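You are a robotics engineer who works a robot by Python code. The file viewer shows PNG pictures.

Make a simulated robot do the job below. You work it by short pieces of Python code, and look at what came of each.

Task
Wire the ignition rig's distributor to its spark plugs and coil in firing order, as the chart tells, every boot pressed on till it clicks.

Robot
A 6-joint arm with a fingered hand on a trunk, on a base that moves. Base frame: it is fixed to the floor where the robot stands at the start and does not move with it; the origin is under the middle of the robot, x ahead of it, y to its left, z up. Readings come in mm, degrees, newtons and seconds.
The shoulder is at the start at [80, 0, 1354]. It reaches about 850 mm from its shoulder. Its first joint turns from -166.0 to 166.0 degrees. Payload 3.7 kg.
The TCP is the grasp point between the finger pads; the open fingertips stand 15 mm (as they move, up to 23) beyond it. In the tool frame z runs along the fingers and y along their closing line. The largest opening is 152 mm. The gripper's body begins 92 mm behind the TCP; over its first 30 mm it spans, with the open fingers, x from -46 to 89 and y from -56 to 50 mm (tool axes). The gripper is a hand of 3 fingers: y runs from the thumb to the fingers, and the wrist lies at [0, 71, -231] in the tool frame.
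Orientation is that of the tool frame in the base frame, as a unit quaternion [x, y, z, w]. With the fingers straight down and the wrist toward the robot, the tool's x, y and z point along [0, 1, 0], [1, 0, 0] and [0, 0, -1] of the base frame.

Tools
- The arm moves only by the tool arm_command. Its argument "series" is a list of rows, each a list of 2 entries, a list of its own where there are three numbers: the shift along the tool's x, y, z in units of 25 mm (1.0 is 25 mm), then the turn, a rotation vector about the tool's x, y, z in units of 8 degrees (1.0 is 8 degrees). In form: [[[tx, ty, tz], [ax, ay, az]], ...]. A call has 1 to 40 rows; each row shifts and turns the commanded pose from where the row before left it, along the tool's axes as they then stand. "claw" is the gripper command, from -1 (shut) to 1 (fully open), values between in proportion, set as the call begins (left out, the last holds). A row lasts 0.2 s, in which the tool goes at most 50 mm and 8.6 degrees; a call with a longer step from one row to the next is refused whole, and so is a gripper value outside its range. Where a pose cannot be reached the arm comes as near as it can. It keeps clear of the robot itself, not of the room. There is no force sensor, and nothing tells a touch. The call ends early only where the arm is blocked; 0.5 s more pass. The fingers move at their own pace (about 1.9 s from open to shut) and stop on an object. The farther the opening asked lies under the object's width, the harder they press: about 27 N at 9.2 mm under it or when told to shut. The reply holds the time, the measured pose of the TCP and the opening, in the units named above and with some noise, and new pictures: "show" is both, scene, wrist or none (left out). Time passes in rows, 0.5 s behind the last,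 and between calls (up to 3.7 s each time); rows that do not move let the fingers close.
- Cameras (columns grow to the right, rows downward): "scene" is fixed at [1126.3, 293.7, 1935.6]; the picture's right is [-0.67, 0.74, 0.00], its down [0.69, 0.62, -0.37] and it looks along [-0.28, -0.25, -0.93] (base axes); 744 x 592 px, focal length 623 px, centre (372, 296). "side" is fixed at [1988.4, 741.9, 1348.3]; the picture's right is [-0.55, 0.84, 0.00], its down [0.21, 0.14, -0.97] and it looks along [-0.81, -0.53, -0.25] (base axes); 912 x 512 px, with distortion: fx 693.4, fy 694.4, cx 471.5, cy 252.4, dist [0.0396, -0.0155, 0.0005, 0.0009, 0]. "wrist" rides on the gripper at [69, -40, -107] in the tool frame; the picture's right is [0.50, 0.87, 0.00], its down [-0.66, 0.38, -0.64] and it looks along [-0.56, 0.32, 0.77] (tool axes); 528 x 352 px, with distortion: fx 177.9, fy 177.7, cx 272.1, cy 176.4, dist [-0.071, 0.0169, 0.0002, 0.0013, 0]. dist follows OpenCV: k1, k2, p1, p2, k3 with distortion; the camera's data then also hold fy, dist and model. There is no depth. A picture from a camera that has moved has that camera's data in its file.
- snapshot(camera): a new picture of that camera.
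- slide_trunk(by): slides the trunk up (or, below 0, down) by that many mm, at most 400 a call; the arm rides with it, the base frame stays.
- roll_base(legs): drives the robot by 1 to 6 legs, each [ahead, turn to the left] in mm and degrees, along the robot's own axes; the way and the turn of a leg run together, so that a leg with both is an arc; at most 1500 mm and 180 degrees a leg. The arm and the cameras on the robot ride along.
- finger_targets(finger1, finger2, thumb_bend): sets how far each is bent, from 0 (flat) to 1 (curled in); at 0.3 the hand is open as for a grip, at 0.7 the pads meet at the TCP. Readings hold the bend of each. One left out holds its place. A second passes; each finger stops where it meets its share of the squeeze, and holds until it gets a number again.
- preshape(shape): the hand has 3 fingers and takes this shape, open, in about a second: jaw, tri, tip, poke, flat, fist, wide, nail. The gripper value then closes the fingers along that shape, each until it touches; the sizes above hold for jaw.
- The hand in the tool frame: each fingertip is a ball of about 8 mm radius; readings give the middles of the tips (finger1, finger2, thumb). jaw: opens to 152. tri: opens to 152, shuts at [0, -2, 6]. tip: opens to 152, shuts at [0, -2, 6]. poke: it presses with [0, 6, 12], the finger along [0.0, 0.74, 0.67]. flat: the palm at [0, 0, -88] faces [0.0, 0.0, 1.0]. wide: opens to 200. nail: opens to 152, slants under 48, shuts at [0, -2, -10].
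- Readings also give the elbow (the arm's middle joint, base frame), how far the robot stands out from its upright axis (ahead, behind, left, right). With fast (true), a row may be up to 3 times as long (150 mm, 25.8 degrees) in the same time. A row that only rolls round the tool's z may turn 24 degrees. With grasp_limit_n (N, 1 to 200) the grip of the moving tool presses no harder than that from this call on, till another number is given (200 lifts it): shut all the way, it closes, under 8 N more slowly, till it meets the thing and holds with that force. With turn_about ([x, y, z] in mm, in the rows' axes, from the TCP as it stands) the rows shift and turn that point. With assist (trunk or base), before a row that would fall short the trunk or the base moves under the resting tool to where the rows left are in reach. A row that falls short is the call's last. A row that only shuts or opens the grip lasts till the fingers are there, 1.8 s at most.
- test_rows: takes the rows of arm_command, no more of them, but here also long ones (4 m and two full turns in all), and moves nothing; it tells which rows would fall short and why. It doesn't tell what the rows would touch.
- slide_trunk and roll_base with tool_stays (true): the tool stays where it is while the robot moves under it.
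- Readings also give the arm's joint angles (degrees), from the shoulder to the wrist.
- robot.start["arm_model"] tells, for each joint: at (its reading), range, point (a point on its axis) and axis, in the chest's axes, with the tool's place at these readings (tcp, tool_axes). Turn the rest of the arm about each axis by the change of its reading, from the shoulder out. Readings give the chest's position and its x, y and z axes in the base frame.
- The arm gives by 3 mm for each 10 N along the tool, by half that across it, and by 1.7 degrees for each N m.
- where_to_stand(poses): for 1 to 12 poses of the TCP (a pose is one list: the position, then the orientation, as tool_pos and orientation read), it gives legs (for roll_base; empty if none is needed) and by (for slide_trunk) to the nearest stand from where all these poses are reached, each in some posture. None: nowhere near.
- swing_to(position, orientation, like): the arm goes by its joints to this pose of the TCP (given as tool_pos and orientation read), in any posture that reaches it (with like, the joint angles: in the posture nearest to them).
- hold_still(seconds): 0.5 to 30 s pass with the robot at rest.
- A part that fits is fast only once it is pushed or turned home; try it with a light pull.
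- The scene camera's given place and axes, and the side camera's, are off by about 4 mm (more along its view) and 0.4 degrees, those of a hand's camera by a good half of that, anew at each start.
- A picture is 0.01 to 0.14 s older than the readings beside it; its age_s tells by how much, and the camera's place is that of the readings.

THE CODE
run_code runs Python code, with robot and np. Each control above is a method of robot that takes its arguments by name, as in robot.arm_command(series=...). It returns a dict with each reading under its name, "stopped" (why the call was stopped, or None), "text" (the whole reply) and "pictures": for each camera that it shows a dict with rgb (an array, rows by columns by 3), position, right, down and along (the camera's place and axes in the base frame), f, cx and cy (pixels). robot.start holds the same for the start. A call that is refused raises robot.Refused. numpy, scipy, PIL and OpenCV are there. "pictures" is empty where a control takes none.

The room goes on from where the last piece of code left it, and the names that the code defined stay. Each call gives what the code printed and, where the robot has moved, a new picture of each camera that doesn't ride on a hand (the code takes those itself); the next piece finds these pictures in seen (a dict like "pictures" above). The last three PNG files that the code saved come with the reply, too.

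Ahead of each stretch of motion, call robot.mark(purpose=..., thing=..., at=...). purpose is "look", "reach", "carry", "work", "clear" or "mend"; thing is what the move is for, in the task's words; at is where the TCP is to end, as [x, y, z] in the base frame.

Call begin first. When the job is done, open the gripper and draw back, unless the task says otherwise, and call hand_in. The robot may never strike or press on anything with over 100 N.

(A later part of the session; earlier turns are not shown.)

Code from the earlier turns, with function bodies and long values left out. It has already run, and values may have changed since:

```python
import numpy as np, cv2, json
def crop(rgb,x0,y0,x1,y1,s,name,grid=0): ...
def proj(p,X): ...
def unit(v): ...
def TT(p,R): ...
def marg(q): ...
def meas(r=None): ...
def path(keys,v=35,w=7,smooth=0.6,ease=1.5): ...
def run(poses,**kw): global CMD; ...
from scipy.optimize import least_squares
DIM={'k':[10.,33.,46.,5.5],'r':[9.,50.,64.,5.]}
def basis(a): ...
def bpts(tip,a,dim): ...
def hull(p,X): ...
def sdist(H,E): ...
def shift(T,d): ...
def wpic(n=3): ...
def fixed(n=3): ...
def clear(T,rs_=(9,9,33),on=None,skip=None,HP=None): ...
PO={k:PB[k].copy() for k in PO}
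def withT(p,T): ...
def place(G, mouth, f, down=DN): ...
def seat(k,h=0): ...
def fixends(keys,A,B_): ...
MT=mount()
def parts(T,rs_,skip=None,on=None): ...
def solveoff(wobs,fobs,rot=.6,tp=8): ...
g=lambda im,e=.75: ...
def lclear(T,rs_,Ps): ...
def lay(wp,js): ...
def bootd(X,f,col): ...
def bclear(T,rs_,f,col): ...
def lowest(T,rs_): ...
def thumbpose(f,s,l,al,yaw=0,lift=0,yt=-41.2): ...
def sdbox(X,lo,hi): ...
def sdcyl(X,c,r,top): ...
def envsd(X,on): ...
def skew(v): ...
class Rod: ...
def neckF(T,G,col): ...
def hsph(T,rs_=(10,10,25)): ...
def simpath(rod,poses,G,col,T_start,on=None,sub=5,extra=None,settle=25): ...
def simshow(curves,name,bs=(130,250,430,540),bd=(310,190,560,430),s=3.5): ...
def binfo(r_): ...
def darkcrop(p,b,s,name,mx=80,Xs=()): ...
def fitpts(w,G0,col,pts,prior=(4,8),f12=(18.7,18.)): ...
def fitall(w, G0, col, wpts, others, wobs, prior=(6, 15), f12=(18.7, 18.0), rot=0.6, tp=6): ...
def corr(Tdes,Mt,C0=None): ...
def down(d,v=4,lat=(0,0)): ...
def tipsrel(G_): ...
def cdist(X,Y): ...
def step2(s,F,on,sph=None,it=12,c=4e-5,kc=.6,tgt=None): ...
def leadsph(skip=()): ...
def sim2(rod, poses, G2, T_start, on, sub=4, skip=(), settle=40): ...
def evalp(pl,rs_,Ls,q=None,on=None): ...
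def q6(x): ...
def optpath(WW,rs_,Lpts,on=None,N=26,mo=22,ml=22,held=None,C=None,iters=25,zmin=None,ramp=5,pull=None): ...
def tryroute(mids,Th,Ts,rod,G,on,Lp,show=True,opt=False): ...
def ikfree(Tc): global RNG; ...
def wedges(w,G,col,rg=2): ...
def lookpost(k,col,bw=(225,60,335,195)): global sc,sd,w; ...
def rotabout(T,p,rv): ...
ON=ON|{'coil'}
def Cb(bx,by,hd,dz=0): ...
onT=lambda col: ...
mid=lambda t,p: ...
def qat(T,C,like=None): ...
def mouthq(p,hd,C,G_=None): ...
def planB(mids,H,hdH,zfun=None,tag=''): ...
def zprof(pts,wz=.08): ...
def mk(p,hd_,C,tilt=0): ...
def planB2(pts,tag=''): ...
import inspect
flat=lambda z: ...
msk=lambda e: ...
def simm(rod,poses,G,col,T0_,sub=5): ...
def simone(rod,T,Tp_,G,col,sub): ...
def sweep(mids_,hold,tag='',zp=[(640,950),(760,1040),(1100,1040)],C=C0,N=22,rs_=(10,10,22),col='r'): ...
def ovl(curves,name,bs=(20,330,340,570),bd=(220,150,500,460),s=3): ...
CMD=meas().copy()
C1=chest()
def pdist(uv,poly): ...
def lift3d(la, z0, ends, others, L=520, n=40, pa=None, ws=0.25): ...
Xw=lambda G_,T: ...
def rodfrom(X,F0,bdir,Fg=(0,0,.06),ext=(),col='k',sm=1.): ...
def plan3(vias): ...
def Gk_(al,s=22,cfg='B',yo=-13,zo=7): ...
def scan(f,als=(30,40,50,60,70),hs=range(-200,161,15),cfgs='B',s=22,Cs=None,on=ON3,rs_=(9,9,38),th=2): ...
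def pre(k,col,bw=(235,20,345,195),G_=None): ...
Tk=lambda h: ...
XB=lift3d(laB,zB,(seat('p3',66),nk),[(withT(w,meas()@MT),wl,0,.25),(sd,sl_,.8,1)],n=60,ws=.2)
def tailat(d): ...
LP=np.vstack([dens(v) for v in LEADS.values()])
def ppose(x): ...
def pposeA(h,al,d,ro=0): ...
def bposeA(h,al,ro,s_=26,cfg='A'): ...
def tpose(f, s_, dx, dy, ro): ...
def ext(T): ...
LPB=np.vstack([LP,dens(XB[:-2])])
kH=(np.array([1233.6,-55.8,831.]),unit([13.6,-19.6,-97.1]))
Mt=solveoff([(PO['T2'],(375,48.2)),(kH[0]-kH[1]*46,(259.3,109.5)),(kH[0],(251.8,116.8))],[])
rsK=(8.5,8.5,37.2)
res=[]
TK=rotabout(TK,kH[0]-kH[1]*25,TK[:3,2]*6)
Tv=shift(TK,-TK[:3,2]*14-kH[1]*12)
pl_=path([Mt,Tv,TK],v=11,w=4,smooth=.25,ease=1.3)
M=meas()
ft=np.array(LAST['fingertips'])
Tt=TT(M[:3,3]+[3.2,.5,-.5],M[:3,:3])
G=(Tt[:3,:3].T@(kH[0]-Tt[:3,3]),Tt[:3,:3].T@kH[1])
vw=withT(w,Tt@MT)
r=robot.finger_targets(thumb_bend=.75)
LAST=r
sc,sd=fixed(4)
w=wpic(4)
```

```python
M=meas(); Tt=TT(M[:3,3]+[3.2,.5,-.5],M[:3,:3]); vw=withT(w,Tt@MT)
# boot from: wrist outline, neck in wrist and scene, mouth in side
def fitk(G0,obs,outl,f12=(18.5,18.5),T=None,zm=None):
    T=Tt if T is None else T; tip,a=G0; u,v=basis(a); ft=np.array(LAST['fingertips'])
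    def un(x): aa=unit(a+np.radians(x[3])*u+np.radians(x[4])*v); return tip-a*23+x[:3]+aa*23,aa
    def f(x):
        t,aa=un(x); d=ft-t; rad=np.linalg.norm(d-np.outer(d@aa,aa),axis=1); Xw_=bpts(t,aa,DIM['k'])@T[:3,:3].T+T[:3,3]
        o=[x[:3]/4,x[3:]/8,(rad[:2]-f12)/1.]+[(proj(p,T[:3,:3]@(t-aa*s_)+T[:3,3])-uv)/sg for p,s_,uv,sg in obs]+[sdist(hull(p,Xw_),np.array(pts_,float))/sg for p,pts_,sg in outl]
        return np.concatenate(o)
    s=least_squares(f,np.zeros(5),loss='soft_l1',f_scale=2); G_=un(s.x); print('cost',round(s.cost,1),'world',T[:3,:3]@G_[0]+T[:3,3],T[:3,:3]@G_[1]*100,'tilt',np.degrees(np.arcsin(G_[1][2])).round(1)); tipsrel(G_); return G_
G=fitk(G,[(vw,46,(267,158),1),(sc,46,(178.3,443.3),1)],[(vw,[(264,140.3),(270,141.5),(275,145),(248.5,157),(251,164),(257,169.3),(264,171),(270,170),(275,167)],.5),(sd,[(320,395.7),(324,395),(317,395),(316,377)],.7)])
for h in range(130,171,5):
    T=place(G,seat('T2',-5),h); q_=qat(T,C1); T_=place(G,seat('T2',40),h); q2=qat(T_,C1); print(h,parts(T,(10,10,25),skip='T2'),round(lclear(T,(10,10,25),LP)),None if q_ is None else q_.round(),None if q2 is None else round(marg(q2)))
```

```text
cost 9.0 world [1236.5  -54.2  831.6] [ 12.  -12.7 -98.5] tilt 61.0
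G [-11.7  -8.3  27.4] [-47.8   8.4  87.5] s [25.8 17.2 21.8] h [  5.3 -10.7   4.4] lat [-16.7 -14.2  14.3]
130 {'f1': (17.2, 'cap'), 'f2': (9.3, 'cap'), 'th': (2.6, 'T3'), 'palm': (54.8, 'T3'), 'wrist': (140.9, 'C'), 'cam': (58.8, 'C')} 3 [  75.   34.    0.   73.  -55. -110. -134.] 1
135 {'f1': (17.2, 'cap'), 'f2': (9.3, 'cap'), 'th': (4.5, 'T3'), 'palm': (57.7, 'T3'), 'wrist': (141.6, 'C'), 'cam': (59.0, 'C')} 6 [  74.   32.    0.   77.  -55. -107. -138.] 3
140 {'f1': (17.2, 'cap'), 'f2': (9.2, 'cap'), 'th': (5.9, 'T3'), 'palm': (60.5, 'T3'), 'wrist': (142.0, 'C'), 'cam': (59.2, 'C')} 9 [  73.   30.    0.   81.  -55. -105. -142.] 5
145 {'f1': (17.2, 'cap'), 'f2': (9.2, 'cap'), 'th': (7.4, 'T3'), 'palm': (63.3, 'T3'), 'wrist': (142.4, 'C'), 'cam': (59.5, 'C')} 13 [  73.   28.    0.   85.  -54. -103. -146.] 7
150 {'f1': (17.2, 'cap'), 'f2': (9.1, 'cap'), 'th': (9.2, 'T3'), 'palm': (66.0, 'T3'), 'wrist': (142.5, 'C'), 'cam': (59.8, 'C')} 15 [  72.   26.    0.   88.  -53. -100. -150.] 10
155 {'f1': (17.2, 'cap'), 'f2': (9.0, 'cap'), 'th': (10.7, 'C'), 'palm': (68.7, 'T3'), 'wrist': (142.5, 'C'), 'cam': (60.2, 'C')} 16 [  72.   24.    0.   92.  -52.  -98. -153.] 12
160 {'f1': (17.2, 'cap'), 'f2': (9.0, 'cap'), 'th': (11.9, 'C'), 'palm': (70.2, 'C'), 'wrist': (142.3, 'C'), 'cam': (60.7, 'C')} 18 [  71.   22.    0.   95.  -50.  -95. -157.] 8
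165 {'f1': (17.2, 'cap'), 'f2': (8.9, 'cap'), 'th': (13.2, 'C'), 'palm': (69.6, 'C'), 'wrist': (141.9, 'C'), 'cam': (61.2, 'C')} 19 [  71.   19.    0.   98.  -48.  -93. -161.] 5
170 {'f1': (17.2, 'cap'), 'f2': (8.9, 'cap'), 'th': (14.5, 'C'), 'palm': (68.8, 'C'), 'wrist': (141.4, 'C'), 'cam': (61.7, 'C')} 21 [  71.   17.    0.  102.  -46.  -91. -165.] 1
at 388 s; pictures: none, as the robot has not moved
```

```python
HT2=155; T2h=place(G,seat('T2',36),HT2); rsG=(10,10,25)
Tu1=shift(Tt,-Tt[:3,2]*14-kH[1]*14+[2,0,0]); Tu2=shift(Tt,[18,-10,62])
W_=[qat(Tu2,C1),qat(place(G,(1268,-35,945),145),C1),qat(place(G,(1256,10,958),152),C1),qat(T2h,C1)]; print(np.round(W_))
k_,Z=optpath(W_,rsG,LP,held=(*G,'k'),N=10,ml=16,mo=15,ramp=4,iters=15); k_=fixends(k_,Tu2,T2h)
pT=path([Tt,Tu1]+k_,v=20,w=6,smooth=.25); evalp(pT,rsG,{'LP':LP}); print([(T[:3,:3]@G[0]+T[:3,3]).round().astype(int).tolist() for T in pT])
F0=TT(seat('p3',65.4),np.array([[0,0,1.],[1,0,0],[0,1,0]]).T); XB[0]=F0[:3,3]
rB_=rodfrom(XB,F0,kH[1],Fg=(0,0,.08),ext=[(np.array([1200,-4,985.]),unit([.7,.6,.3])*.03),(np.array([1127,-20,1085.]),np.array([0,0,.08]))])
rr,oo=sim2(rB_,pT+path([T2h,place(G,seat('T2'),HT2)],v=18),G,Tt,ON,skip=('LB',))
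print(oo[-2][::5].round().astype(int).tolist())
ovl([oo[4],oo[8],oo[-5],oo[-2]],'a.png',bs=(120,300,330,500),bd=(290,170,470,410),s=4.5)
```

```text
[[  78.   50.    0.   43.  -45.  -97. -114.]
 [  71.   42.    0.   66.  -54. -101. -141.]
 [  70.   31.    0.   89.  -54. -105. -155.]
 [  72.   26.    0.   97.  -53. -103. -159.]]
rows 11 maxstep 10.9 minmarg 12.4 end [  71.7   26.1    0.    96.7  -52.6 -102.6 -159.3]
clear [10, 13, 17, 24, 36, 35, 25, 20, 19, 16, 14] (10.3, 'T3', 'cam')
LP [5, 7, 18, 31, 39, 43, 36, 25, 20, 21, 18]
ex 131
[[1237, -54, 838], [1239, -55, 855], [1245, -59, 872], [1252, -63, 889], [1252, -55, 904], [1249, -42, 917], [1245, -29, 929], [1242, -14, 939], [1239, 3, 946], [1235, 20, 949], [1234, 26, 950]]
moments [18. 14. 10.  7.  8. 11.  7.  4.  2.  1.  0.]
touch 221111111211332 end moment 8.8
[[1152, -139, 1001], [1146, -122, 1037], [1124, -91, 1055], [1099, -63, 1075], [1076, -43, 1104], [1054, -14, 1121], [1071, 17, 1113], [1111, 23, 1103], [1150, 17, 1090], [1182, 16, 1063], [1207, 22, 1030], [1225, 26, 992], [1234, 25, 953]]
at 388 s; pictures: a.png
```

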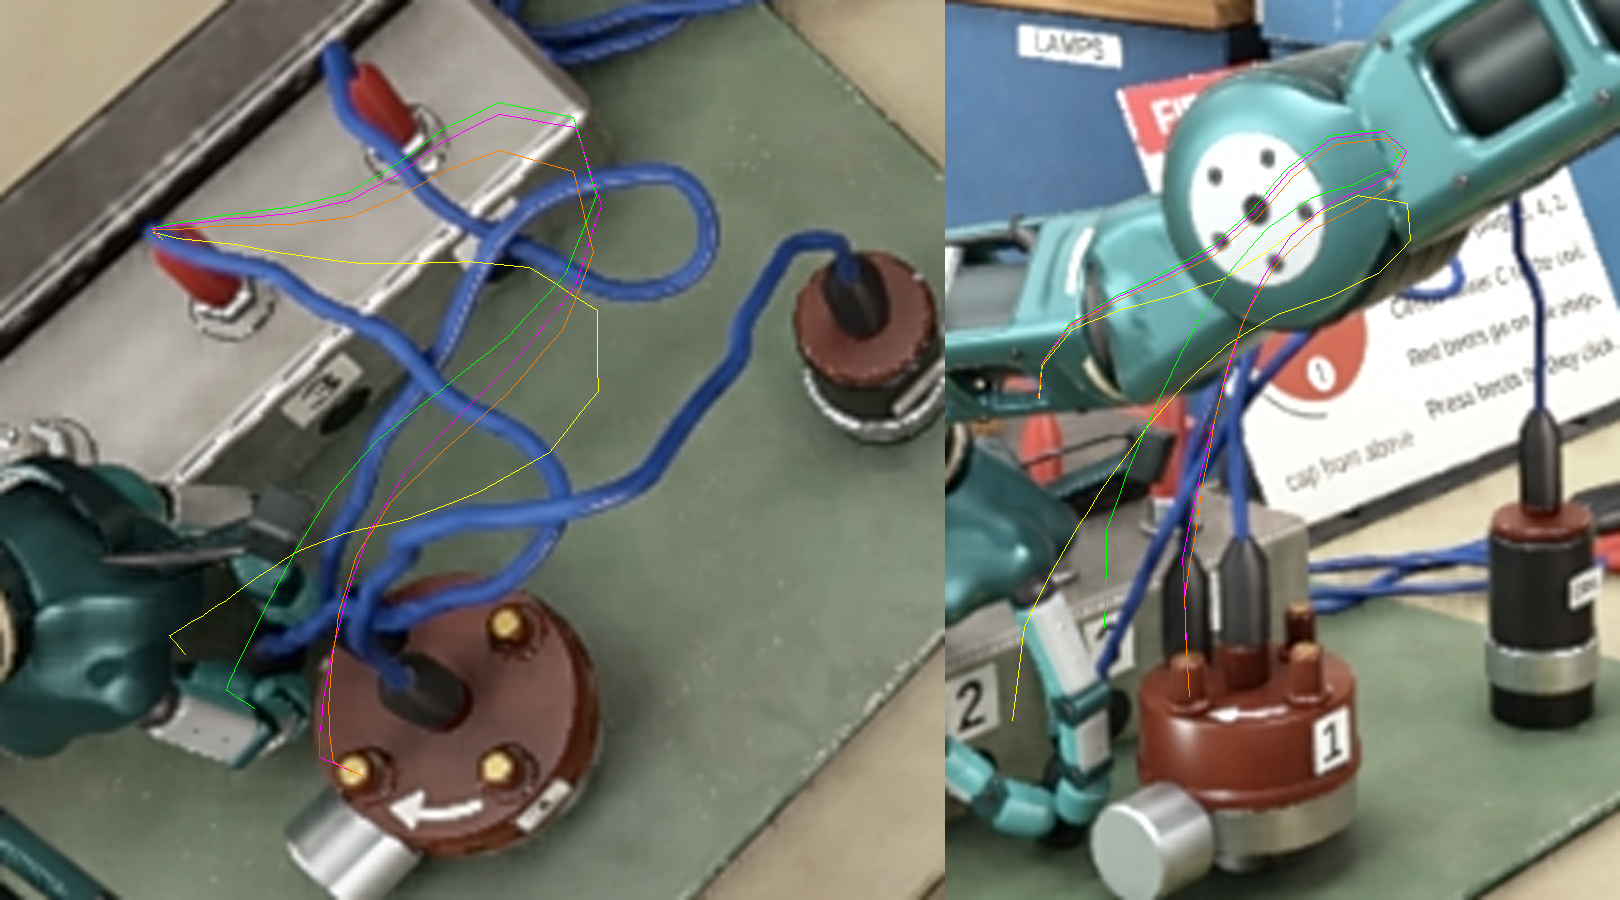

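```python
robot.mark(purpose='carry',thing='black boot to the tower after tower 1',at=place(G,seat('T2'),HT2)[:3,3].tolist())
pT=path([Tt,Tu1]+k_,v=17,w=5.5,smooth=.25)
Rc=CMD[:3,:3]@M[:3,:3].T
r=run([TT(T[:3,3]-[2.7,-.5,-1.3],Rc@T[:3,:3]) for T in pT]); print(r['fingertips'],r['chest position'])
sc,sd=fixed(5); w=wpic(4); M=meas()
crop(g(w['rgb'],.55),190,50,370,220,7,'c.png',10)
crop(g(sc['rgb'],.6),150,420,250,510,10,'a.png',10)
crop(g(sd['rgb'],.6),315,285,395,370,11,'b.png',10)
```

```text
t 390.8 pos [1239.7, 32.2, 980.1] dev [ 0.  -1.3  0.1] ang [-0.  -0.4 -0. ] q [72.3, 26.3, 0.0, 96.9, -51.9, -102.7, -160.0] stopped None
[[8.1, 5.2, 7.4], [-10.2, 5.9, 7.2], [0.0, -24.9, 10.5]] [1170.3, 443.4, 1353.2]
Traceback (most recent call last):
  File "code293", line 5, in <module>
    sc,sd=fixed(5); w=wpic(4); M=meas()
          ~~~~~^^^
  File "code22", line 8, in fixed
    def fixed(n=3): return cal(avg('scene',n)),cal(avg('side',n))
                           ~~~^^^^^^^^^^^^^^^^
  File "code17", line 20, in cal
    def cal(p): return adj(p,CAL[kind(p)])
                       ~~~^^^^^^^^^^^^^^^^
  File "code17", line 19, in adj
    R=Rc(p).T; q=dict(p); q['position']=np.array(p['position'])+R@d[:3]; R2=R@Rot.from_rotvec(np.radians(d[3:])).as_matrix(); q['right'],q['down'],q['along']=R2.T; return q
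      ~~^^^
TypeError: 'numpy.ndarray' object is not callable
at 391 s; pictures: scene, side
```

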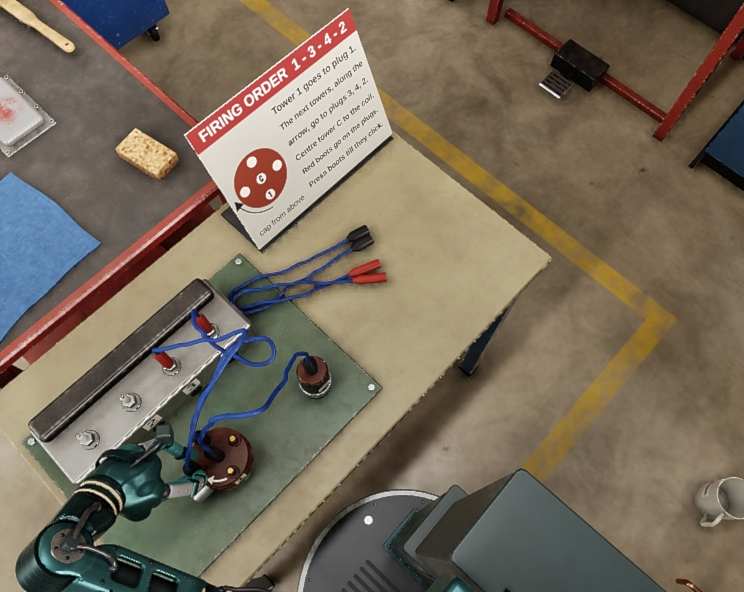

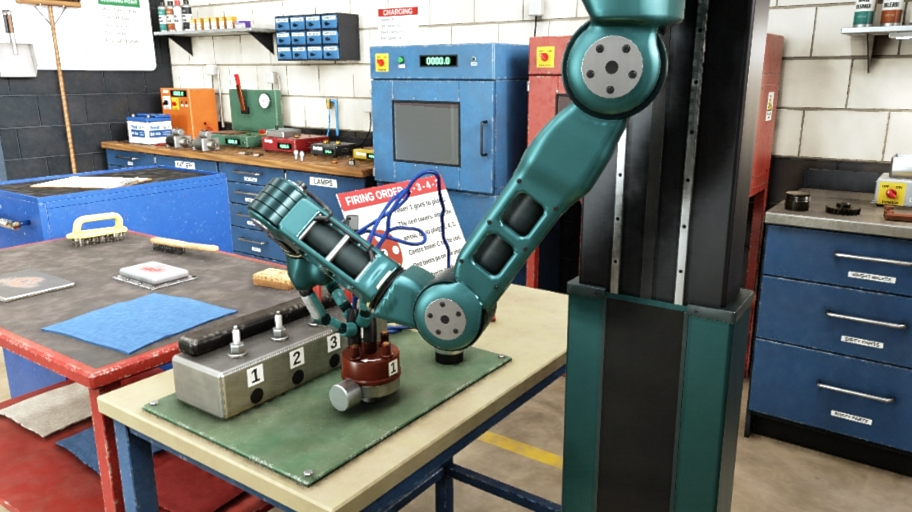

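```python
def Rc(p): return np.array([p['right'],p['down'],p['along']],float)
import types,dis,builtins
def gnames(c):
    o={i.argval for i in dis.get_instructions(c) if i.opname=='LOAD_GLOBAL'}
    for k in c.co_consts:
        if isinstance(k,types.CodeType): o|=gnames(k)
    return o
used=set()
for k,v in list(globals().items()):
    if isinstance(v,types.FunctionType) and v.__code__.co_filename.startswith('code'): used|=gnames(v.__code__)
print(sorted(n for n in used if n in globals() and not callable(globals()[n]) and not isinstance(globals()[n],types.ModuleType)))
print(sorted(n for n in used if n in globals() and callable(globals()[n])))
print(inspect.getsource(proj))
sc,sd=fixed(5); w=wpic(4); M=meas()
crop(g(w['rgb'],.55),190,50,370,220,7,'c.png',10)
crop(g(sc['rgb'],.6),150,420,250,510,10,'a.png',10)
crop(g(sd['rgb'],.6),315,285,395,370,11,'b.png',10); print(proj(sd,PO['T2']),proj(sc,PO['T1']))
```

```text
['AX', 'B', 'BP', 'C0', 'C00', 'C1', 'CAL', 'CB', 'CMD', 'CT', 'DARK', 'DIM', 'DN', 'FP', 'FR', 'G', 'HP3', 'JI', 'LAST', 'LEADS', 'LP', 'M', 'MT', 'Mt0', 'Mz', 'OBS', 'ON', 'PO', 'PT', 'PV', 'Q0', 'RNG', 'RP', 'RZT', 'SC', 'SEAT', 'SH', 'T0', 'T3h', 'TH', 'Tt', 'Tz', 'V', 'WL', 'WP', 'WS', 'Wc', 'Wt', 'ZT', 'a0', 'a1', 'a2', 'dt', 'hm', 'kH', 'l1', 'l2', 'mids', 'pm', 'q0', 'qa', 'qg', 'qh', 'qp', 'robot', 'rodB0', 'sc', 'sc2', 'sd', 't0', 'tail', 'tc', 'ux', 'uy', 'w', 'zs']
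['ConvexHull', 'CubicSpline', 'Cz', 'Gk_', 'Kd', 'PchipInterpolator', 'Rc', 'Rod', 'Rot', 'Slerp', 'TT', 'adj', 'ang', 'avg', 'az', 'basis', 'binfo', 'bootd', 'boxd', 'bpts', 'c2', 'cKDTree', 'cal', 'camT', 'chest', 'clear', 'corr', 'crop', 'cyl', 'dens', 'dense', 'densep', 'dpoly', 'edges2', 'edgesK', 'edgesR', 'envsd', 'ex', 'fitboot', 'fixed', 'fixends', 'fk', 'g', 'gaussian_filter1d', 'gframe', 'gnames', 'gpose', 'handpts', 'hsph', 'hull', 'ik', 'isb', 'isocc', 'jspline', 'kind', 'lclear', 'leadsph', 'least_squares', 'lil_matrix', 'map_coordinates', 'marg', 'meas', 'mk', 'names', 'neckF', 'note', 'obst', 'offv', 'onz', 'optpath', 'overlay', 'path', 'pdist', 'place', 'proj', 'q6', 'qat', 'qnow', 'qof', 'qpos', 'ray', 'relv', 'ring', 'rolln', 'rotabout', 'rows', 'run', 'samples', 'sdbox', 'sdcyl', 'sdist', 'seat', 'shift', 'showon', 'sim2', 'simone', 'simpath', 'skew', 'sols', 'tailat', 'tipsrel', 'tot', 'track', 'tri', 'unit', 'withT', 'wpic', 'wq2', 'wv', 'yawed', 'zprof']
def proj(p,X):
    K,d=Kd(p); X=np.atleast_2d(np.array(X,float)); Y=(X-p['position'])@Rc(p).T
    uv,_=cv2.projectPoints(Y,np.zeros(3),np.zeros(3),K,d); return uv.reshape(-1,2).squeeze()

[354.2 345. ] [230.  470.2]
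at 391 s; pictures: c.png, a.png, b.png
```

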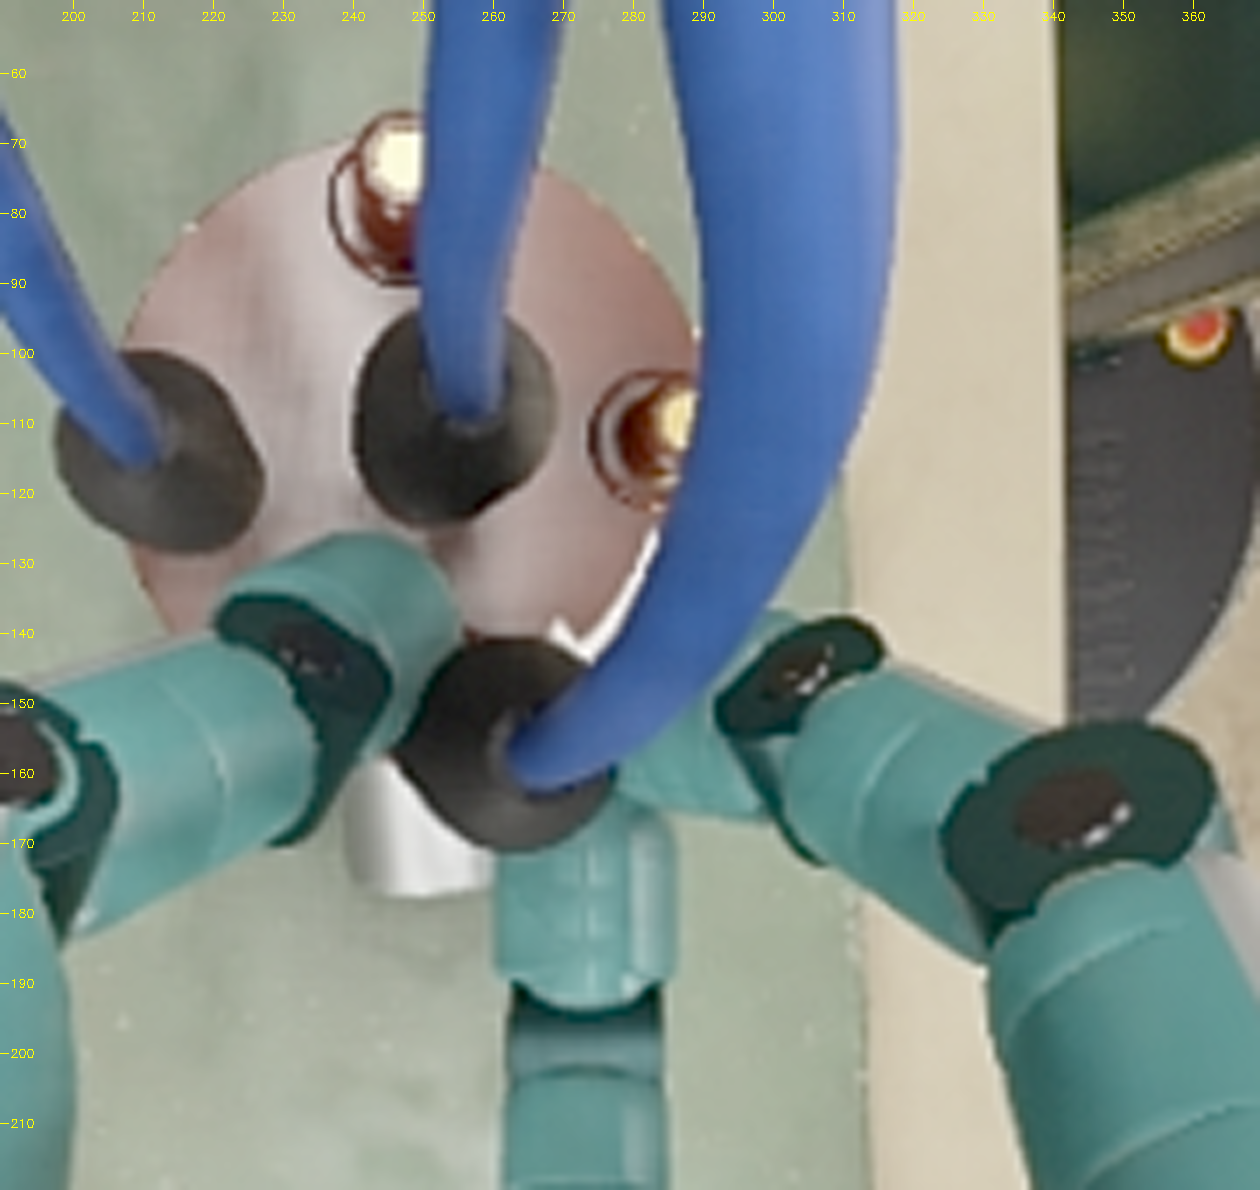

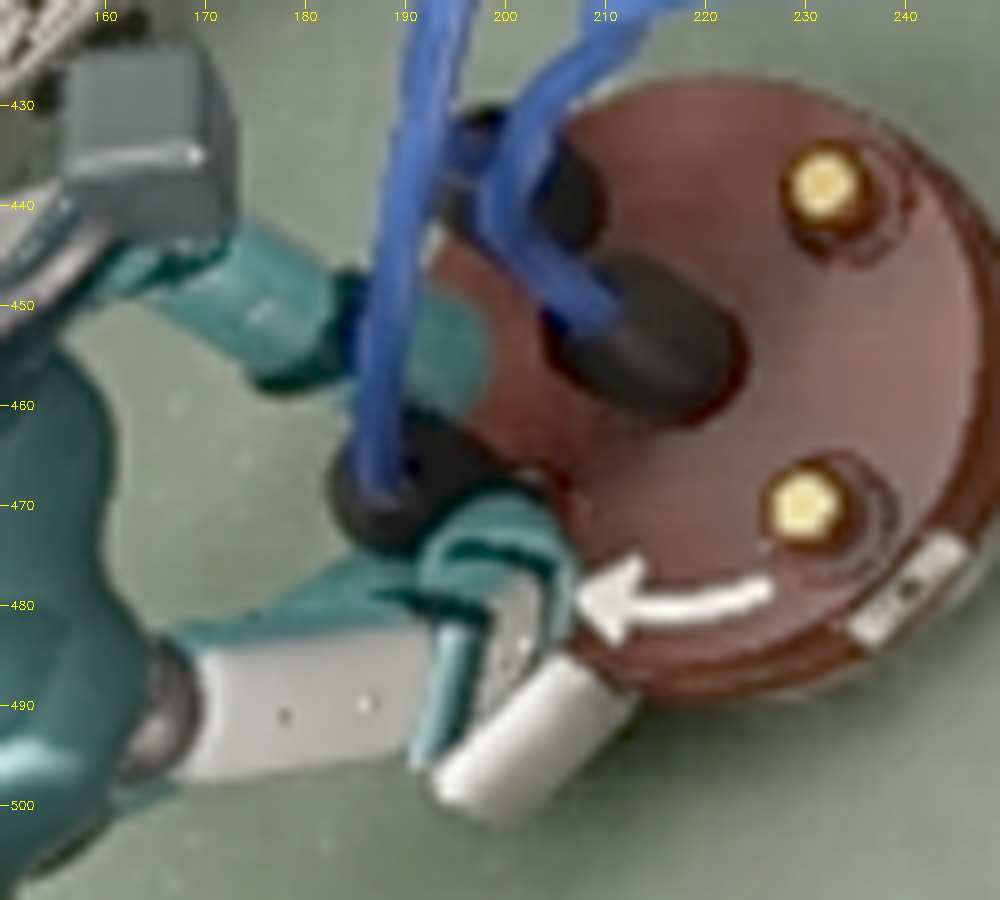

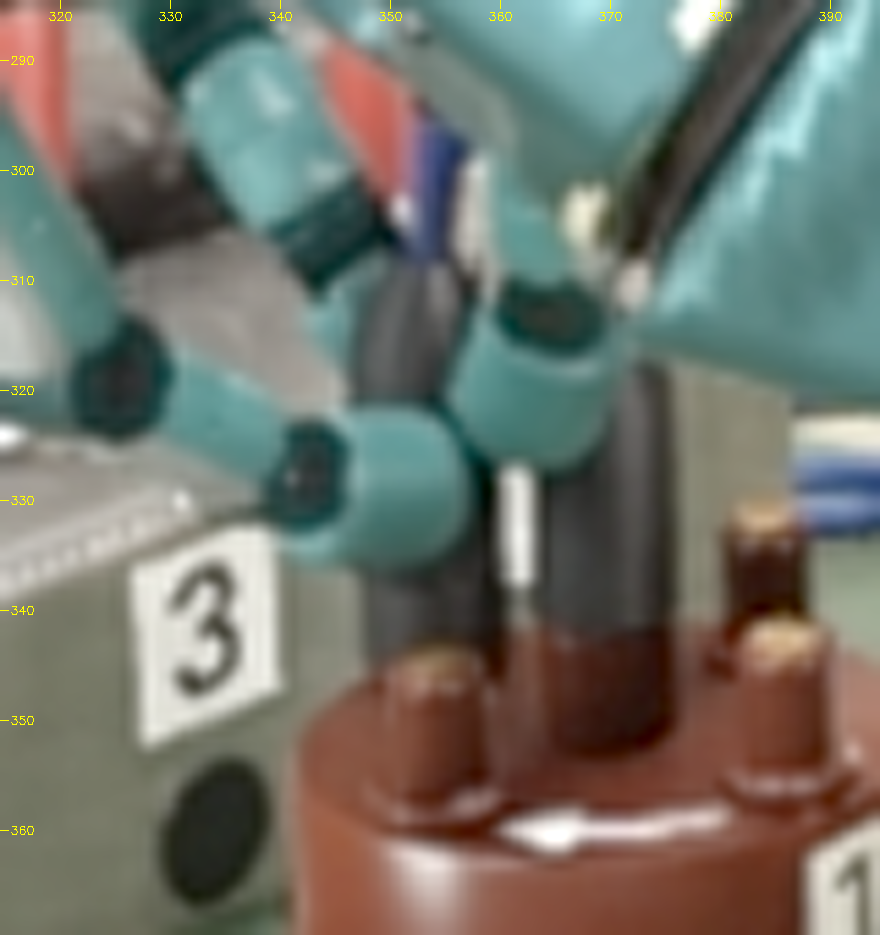

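```python
darkcrop(sd,(338,300,378,352),18,'a.png',mx=110); darkcrop(sc,(175,452,212,482),24,'b.png',mx=110); darkcrop(w,(238,130,290,180),16,'c.png',mx=110)
Tt=solveoff([(PO['T4'],(247.3,72.3)),(PO['T1'],(287,109)),(seat('C',46),(256,106.5)),(seat('T3',46),(209.5,112.5))],[]); vw=withT(w,Tt@MT)
wo=[(257,141.3),(264,140.3),(270,141.6),(274,144.5),(246.8,158),(250,163.5),(256,169),(263,171.2),(270,170),(275,166.5),(277.5,162)]
Gf=fitk(G,[(vw,46,(266.5,157.3),.7),(sc,46,(187.3,467),.8),(sd,46,(353.5,308.5),.8)],[(vw,wo,.4),(sc,[(182.5,468),(183.5,464),(184.5,472),(188,474.7),(196,462),(200,465.5)],.6),(sd,[(348,313),(346.7,318)],.7)])
```

```text
offset [ 2.8  1.2  2.5  0.2 -1.  -0.2] res [-0.   0.7  0.6  0.4 -0.3 -0.8 -0.2 -0.1]
cost 13.5 world [1236.6   25.4  948.7] [  5.7  -2.6 -99.8] tilt 58.4
G [-15.6  -7.8  30.7] [-51.8   7.1  85.2] s [31.2 21.8 26.5] h [ 6.3 -9.3  4.6] lat [-16.1 -14.3  14.8]
at 391 s; pictures: a.png, b.png, c.png
```

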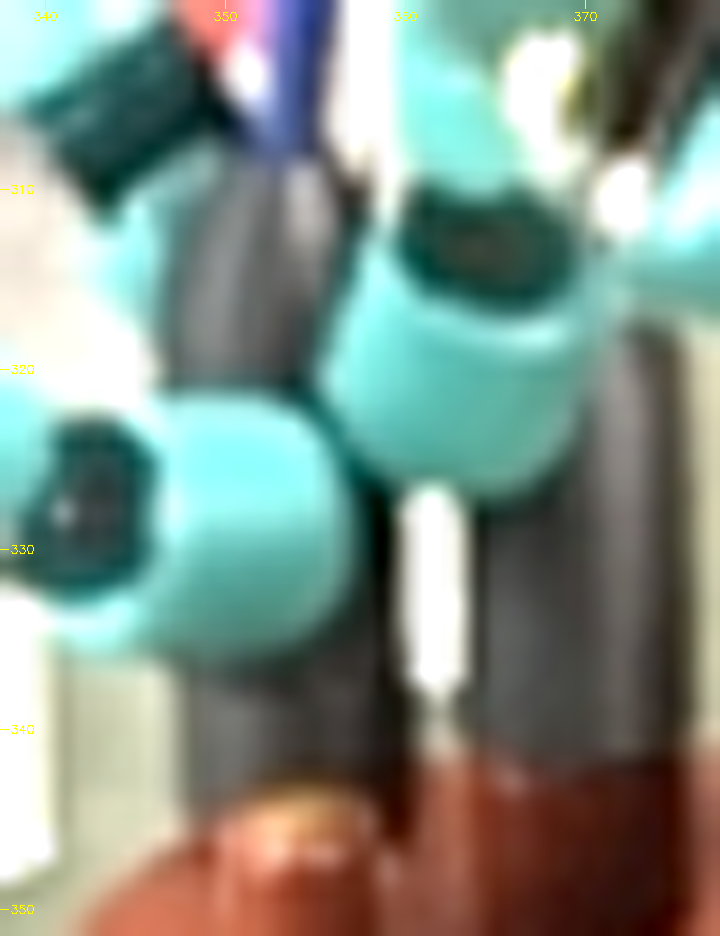

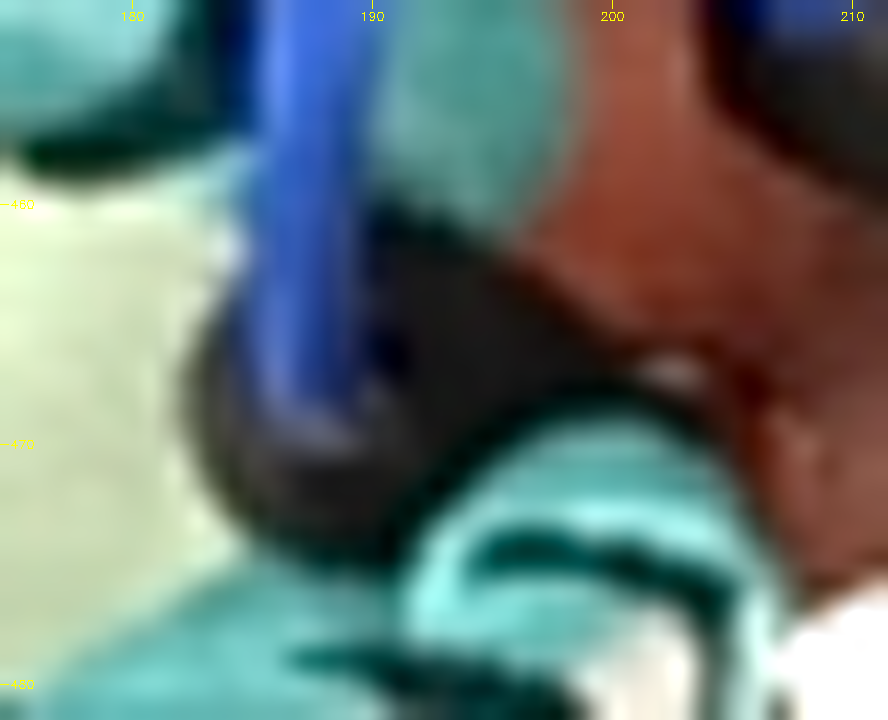

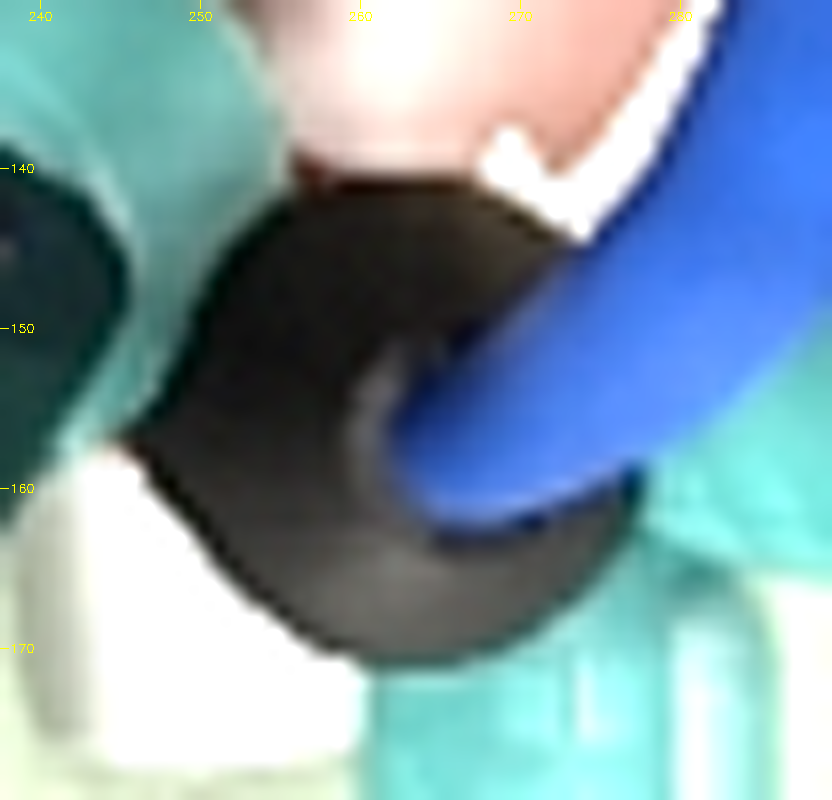

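```python
ft=np.array(LAST['fingertips']); print([proj(sd,Tt[:3,:3]@f_+Tt[:3,3]).round(1) for f_ in ft])
wo2=[(257,141.2),(262,140.5),(266,140.7),(270,142),(273,144),(246.5,157.5),(249,161),(253,166.3),(257,169.5),(262,171.3),(267,171),(272,168.7),(276,164.5),(278,160.5)]
oth=[(sc,[(182.2,468),(183.3,464.3),(183.5,472),(186.5,474.7),(196,462),(199.5,465)],(187.6,467)),(sd,[(347.8,312.5),(346.6,317),(346.6,320)],(353.3,308.5))]
wob=[(PO['T4'],(247.3,72.3)),(PO['T1'],(287,109)),(seat('C',46),(256,106.5)),(seat('T3',46),(209.5,112.5))]
for f12,rot,tp in (((17.5,17.5),.4,3),((18.5,18.5),.6,6)):
    Gf2,Mt=fitall(w,Gf,'k',wo2,oth,wob,f12=f12,rot=rot,tp=tp); tipsrel(Gf2); print(proj(withT(w,Mt@MT),Mt[:3,:3]@(Gf2[0]-Gf2[1]*46)+Mt[:3,3]))
```

```text
[array([360.4, 319.9]), array([350.2, 326.6]), array([352.2, 317.1])]
G [-15.9  -7.5  31.1] [-51.4   7.5  85.4] tilt 58.7 pose off [ 2.8  1.3  2.   0.2 -0.7 -0.2] px off [-0.2  0.6 -0.8  0.4] cost 10.5
world mouth [1236.6   25.7  947.7] axis [  5.2  -2.1 -99.8]
G [-15.9  -7.5  31.1] [-51.4   7.5  85.4] s [31.6 22.3 27.1] h [ 6.3 -9.3  4.8] lat [-16.  -14.1  14.9]
[266.6 157.3]
G [-15.8  -7.6  31.1] [-51.3   7.4  85.5] tilt 58.8 pose off [ 2.7  1.2  2.3  0.3 -1.  -0.2] px off [-0.3  0.4 -0.8  0.2] cost 11.8
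world mouth [1236.6   25.7  948.1] axis [  5.5  -2.  -99.8]
G [-15.8  -7.6  31.1] [-51.3   7.4  85.5] s [31.6 22.3 27. ] h [ 6.4 -9.3  4.8] lat [-16.1 -14.2  14.9]
[266.5 157.4]
at 391 s; pictures: none, as the robot has not moved
```

```python
G=Gf2; Mt0=Mt.copy(); C00=CMD.copy()
Tk=lambda h:corr(place(G,seat('T2',h),HT2),Mt0,C00)
robot.mark(purpose='work',thing='black boot on the tower after tower 1',at=place(G,seat('T2'),HT2)[:3,3].tolist())
print(parts(place(G,seat('T2',-5),HT2),(10,10,25),skip='T2'))
r=run(path([CMD,Tk(26),Tk(9)],v=6,w=2.5,smooth=.15,ease=1.)); print(r['fingertips'])
lookpost('T2','k',bw=(200,60,330,195))
```

```text
{'f1': (20.5, 'C'), 'f2': (14.0, 'cap'), 'th': (10.4, 'C'), 'palm': (73.0, 'T3'), 'wrist': (146.7, 'C'), 'cam': (66.8, 'C')}
t 392.5 pos [1239.3, 32.5, 955.6] dev [ 0.6 -0.5  1.1] ang [-0.2 -0.2  0. ] q [71.0, 24.6, 0.0, 92.2, -53.7, -98.7, -157.4] stopped None
[[8.9, 4.6, 5.6], [-10.0, 5.8, 8.3], [0.0, -24.9, 10.5]]
at 393 s; pictures: scene, side, b.png, a.png
```

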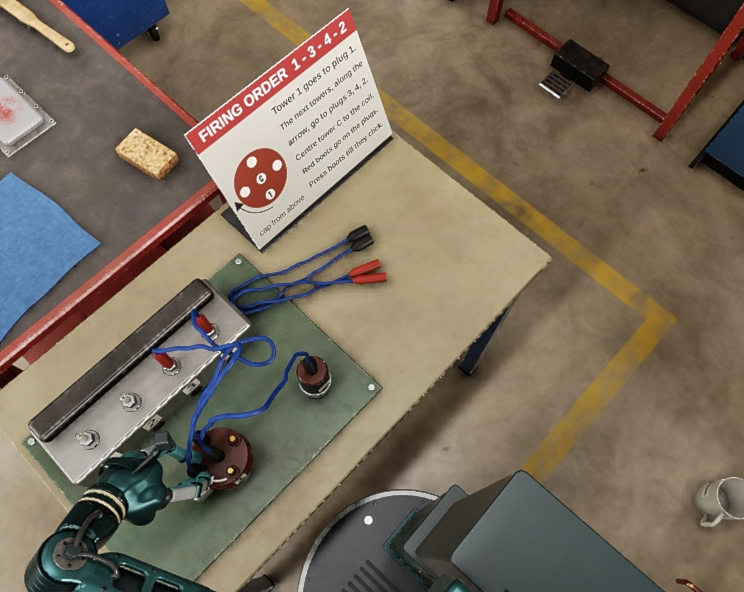

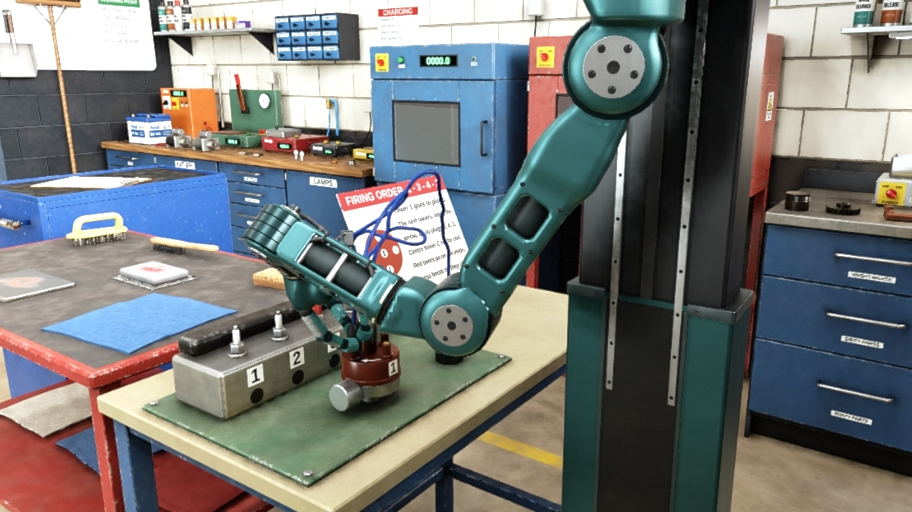

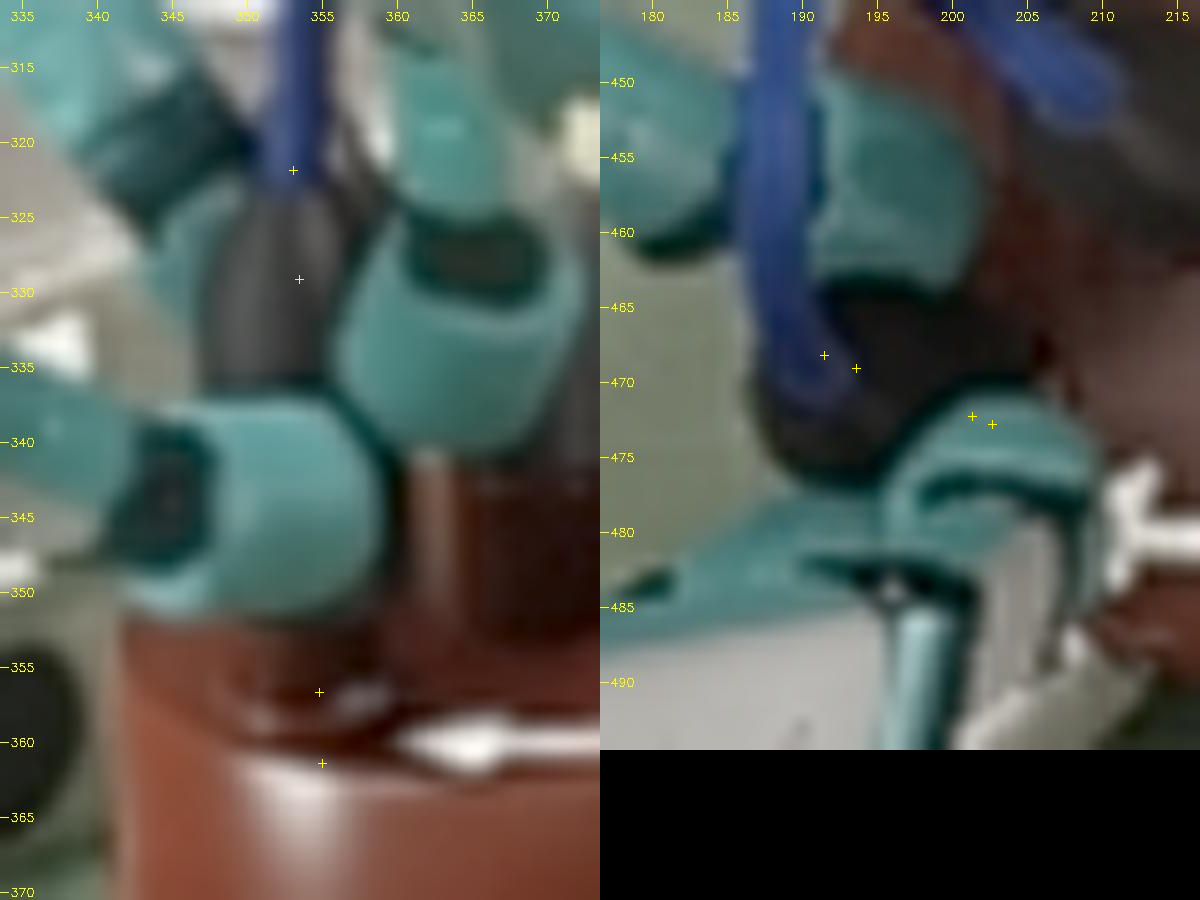

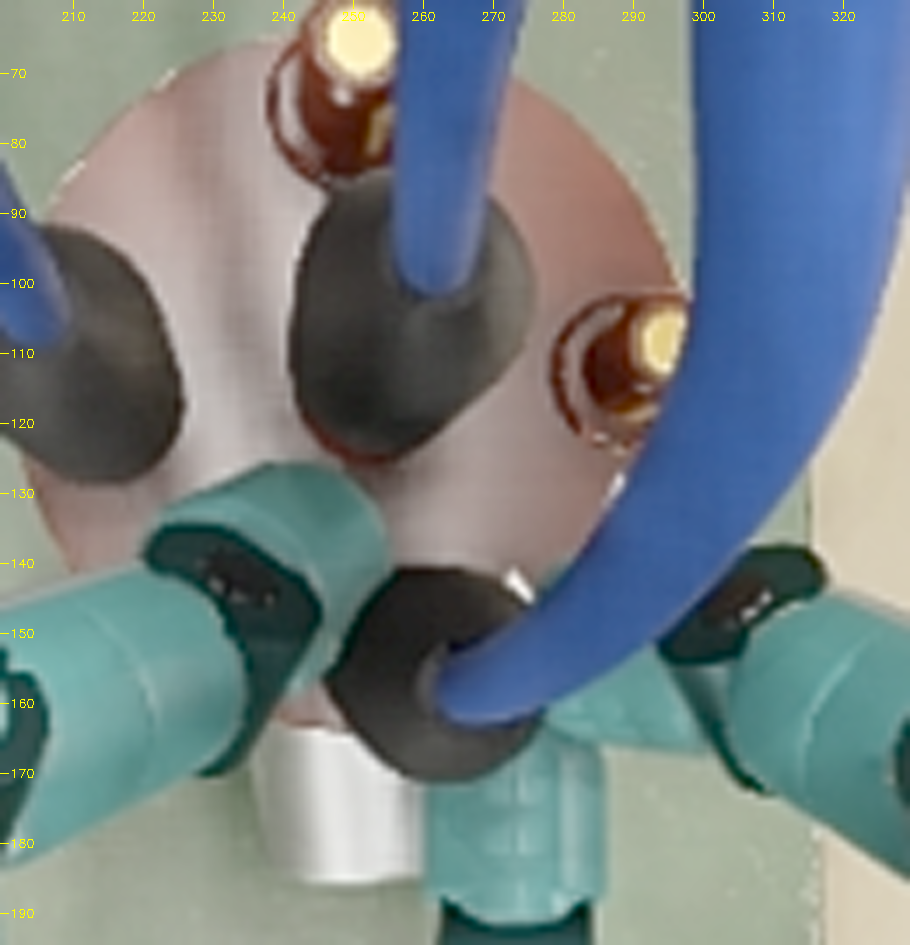

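```python
r=down(15,v=4)
lookpost('T2','k',bw=(200,60,330,195))
```

```text
t 394.2 pos [1239.1, 31.9, 944.1] dev [ 0.4 -1.1  4.6] ang [-0.2 -0.2  0. ] q [71.0, 24.1, 0.0, 90.4, -53.6, -97.3, -155.5] stopped None
  tips [[8.1, 5.0, 8.7], [-10.8, 5.7, 6.0], [0.2, -25.1, 11.5]]
at 394 s; pictures: scene, side, b.png, a.png
```

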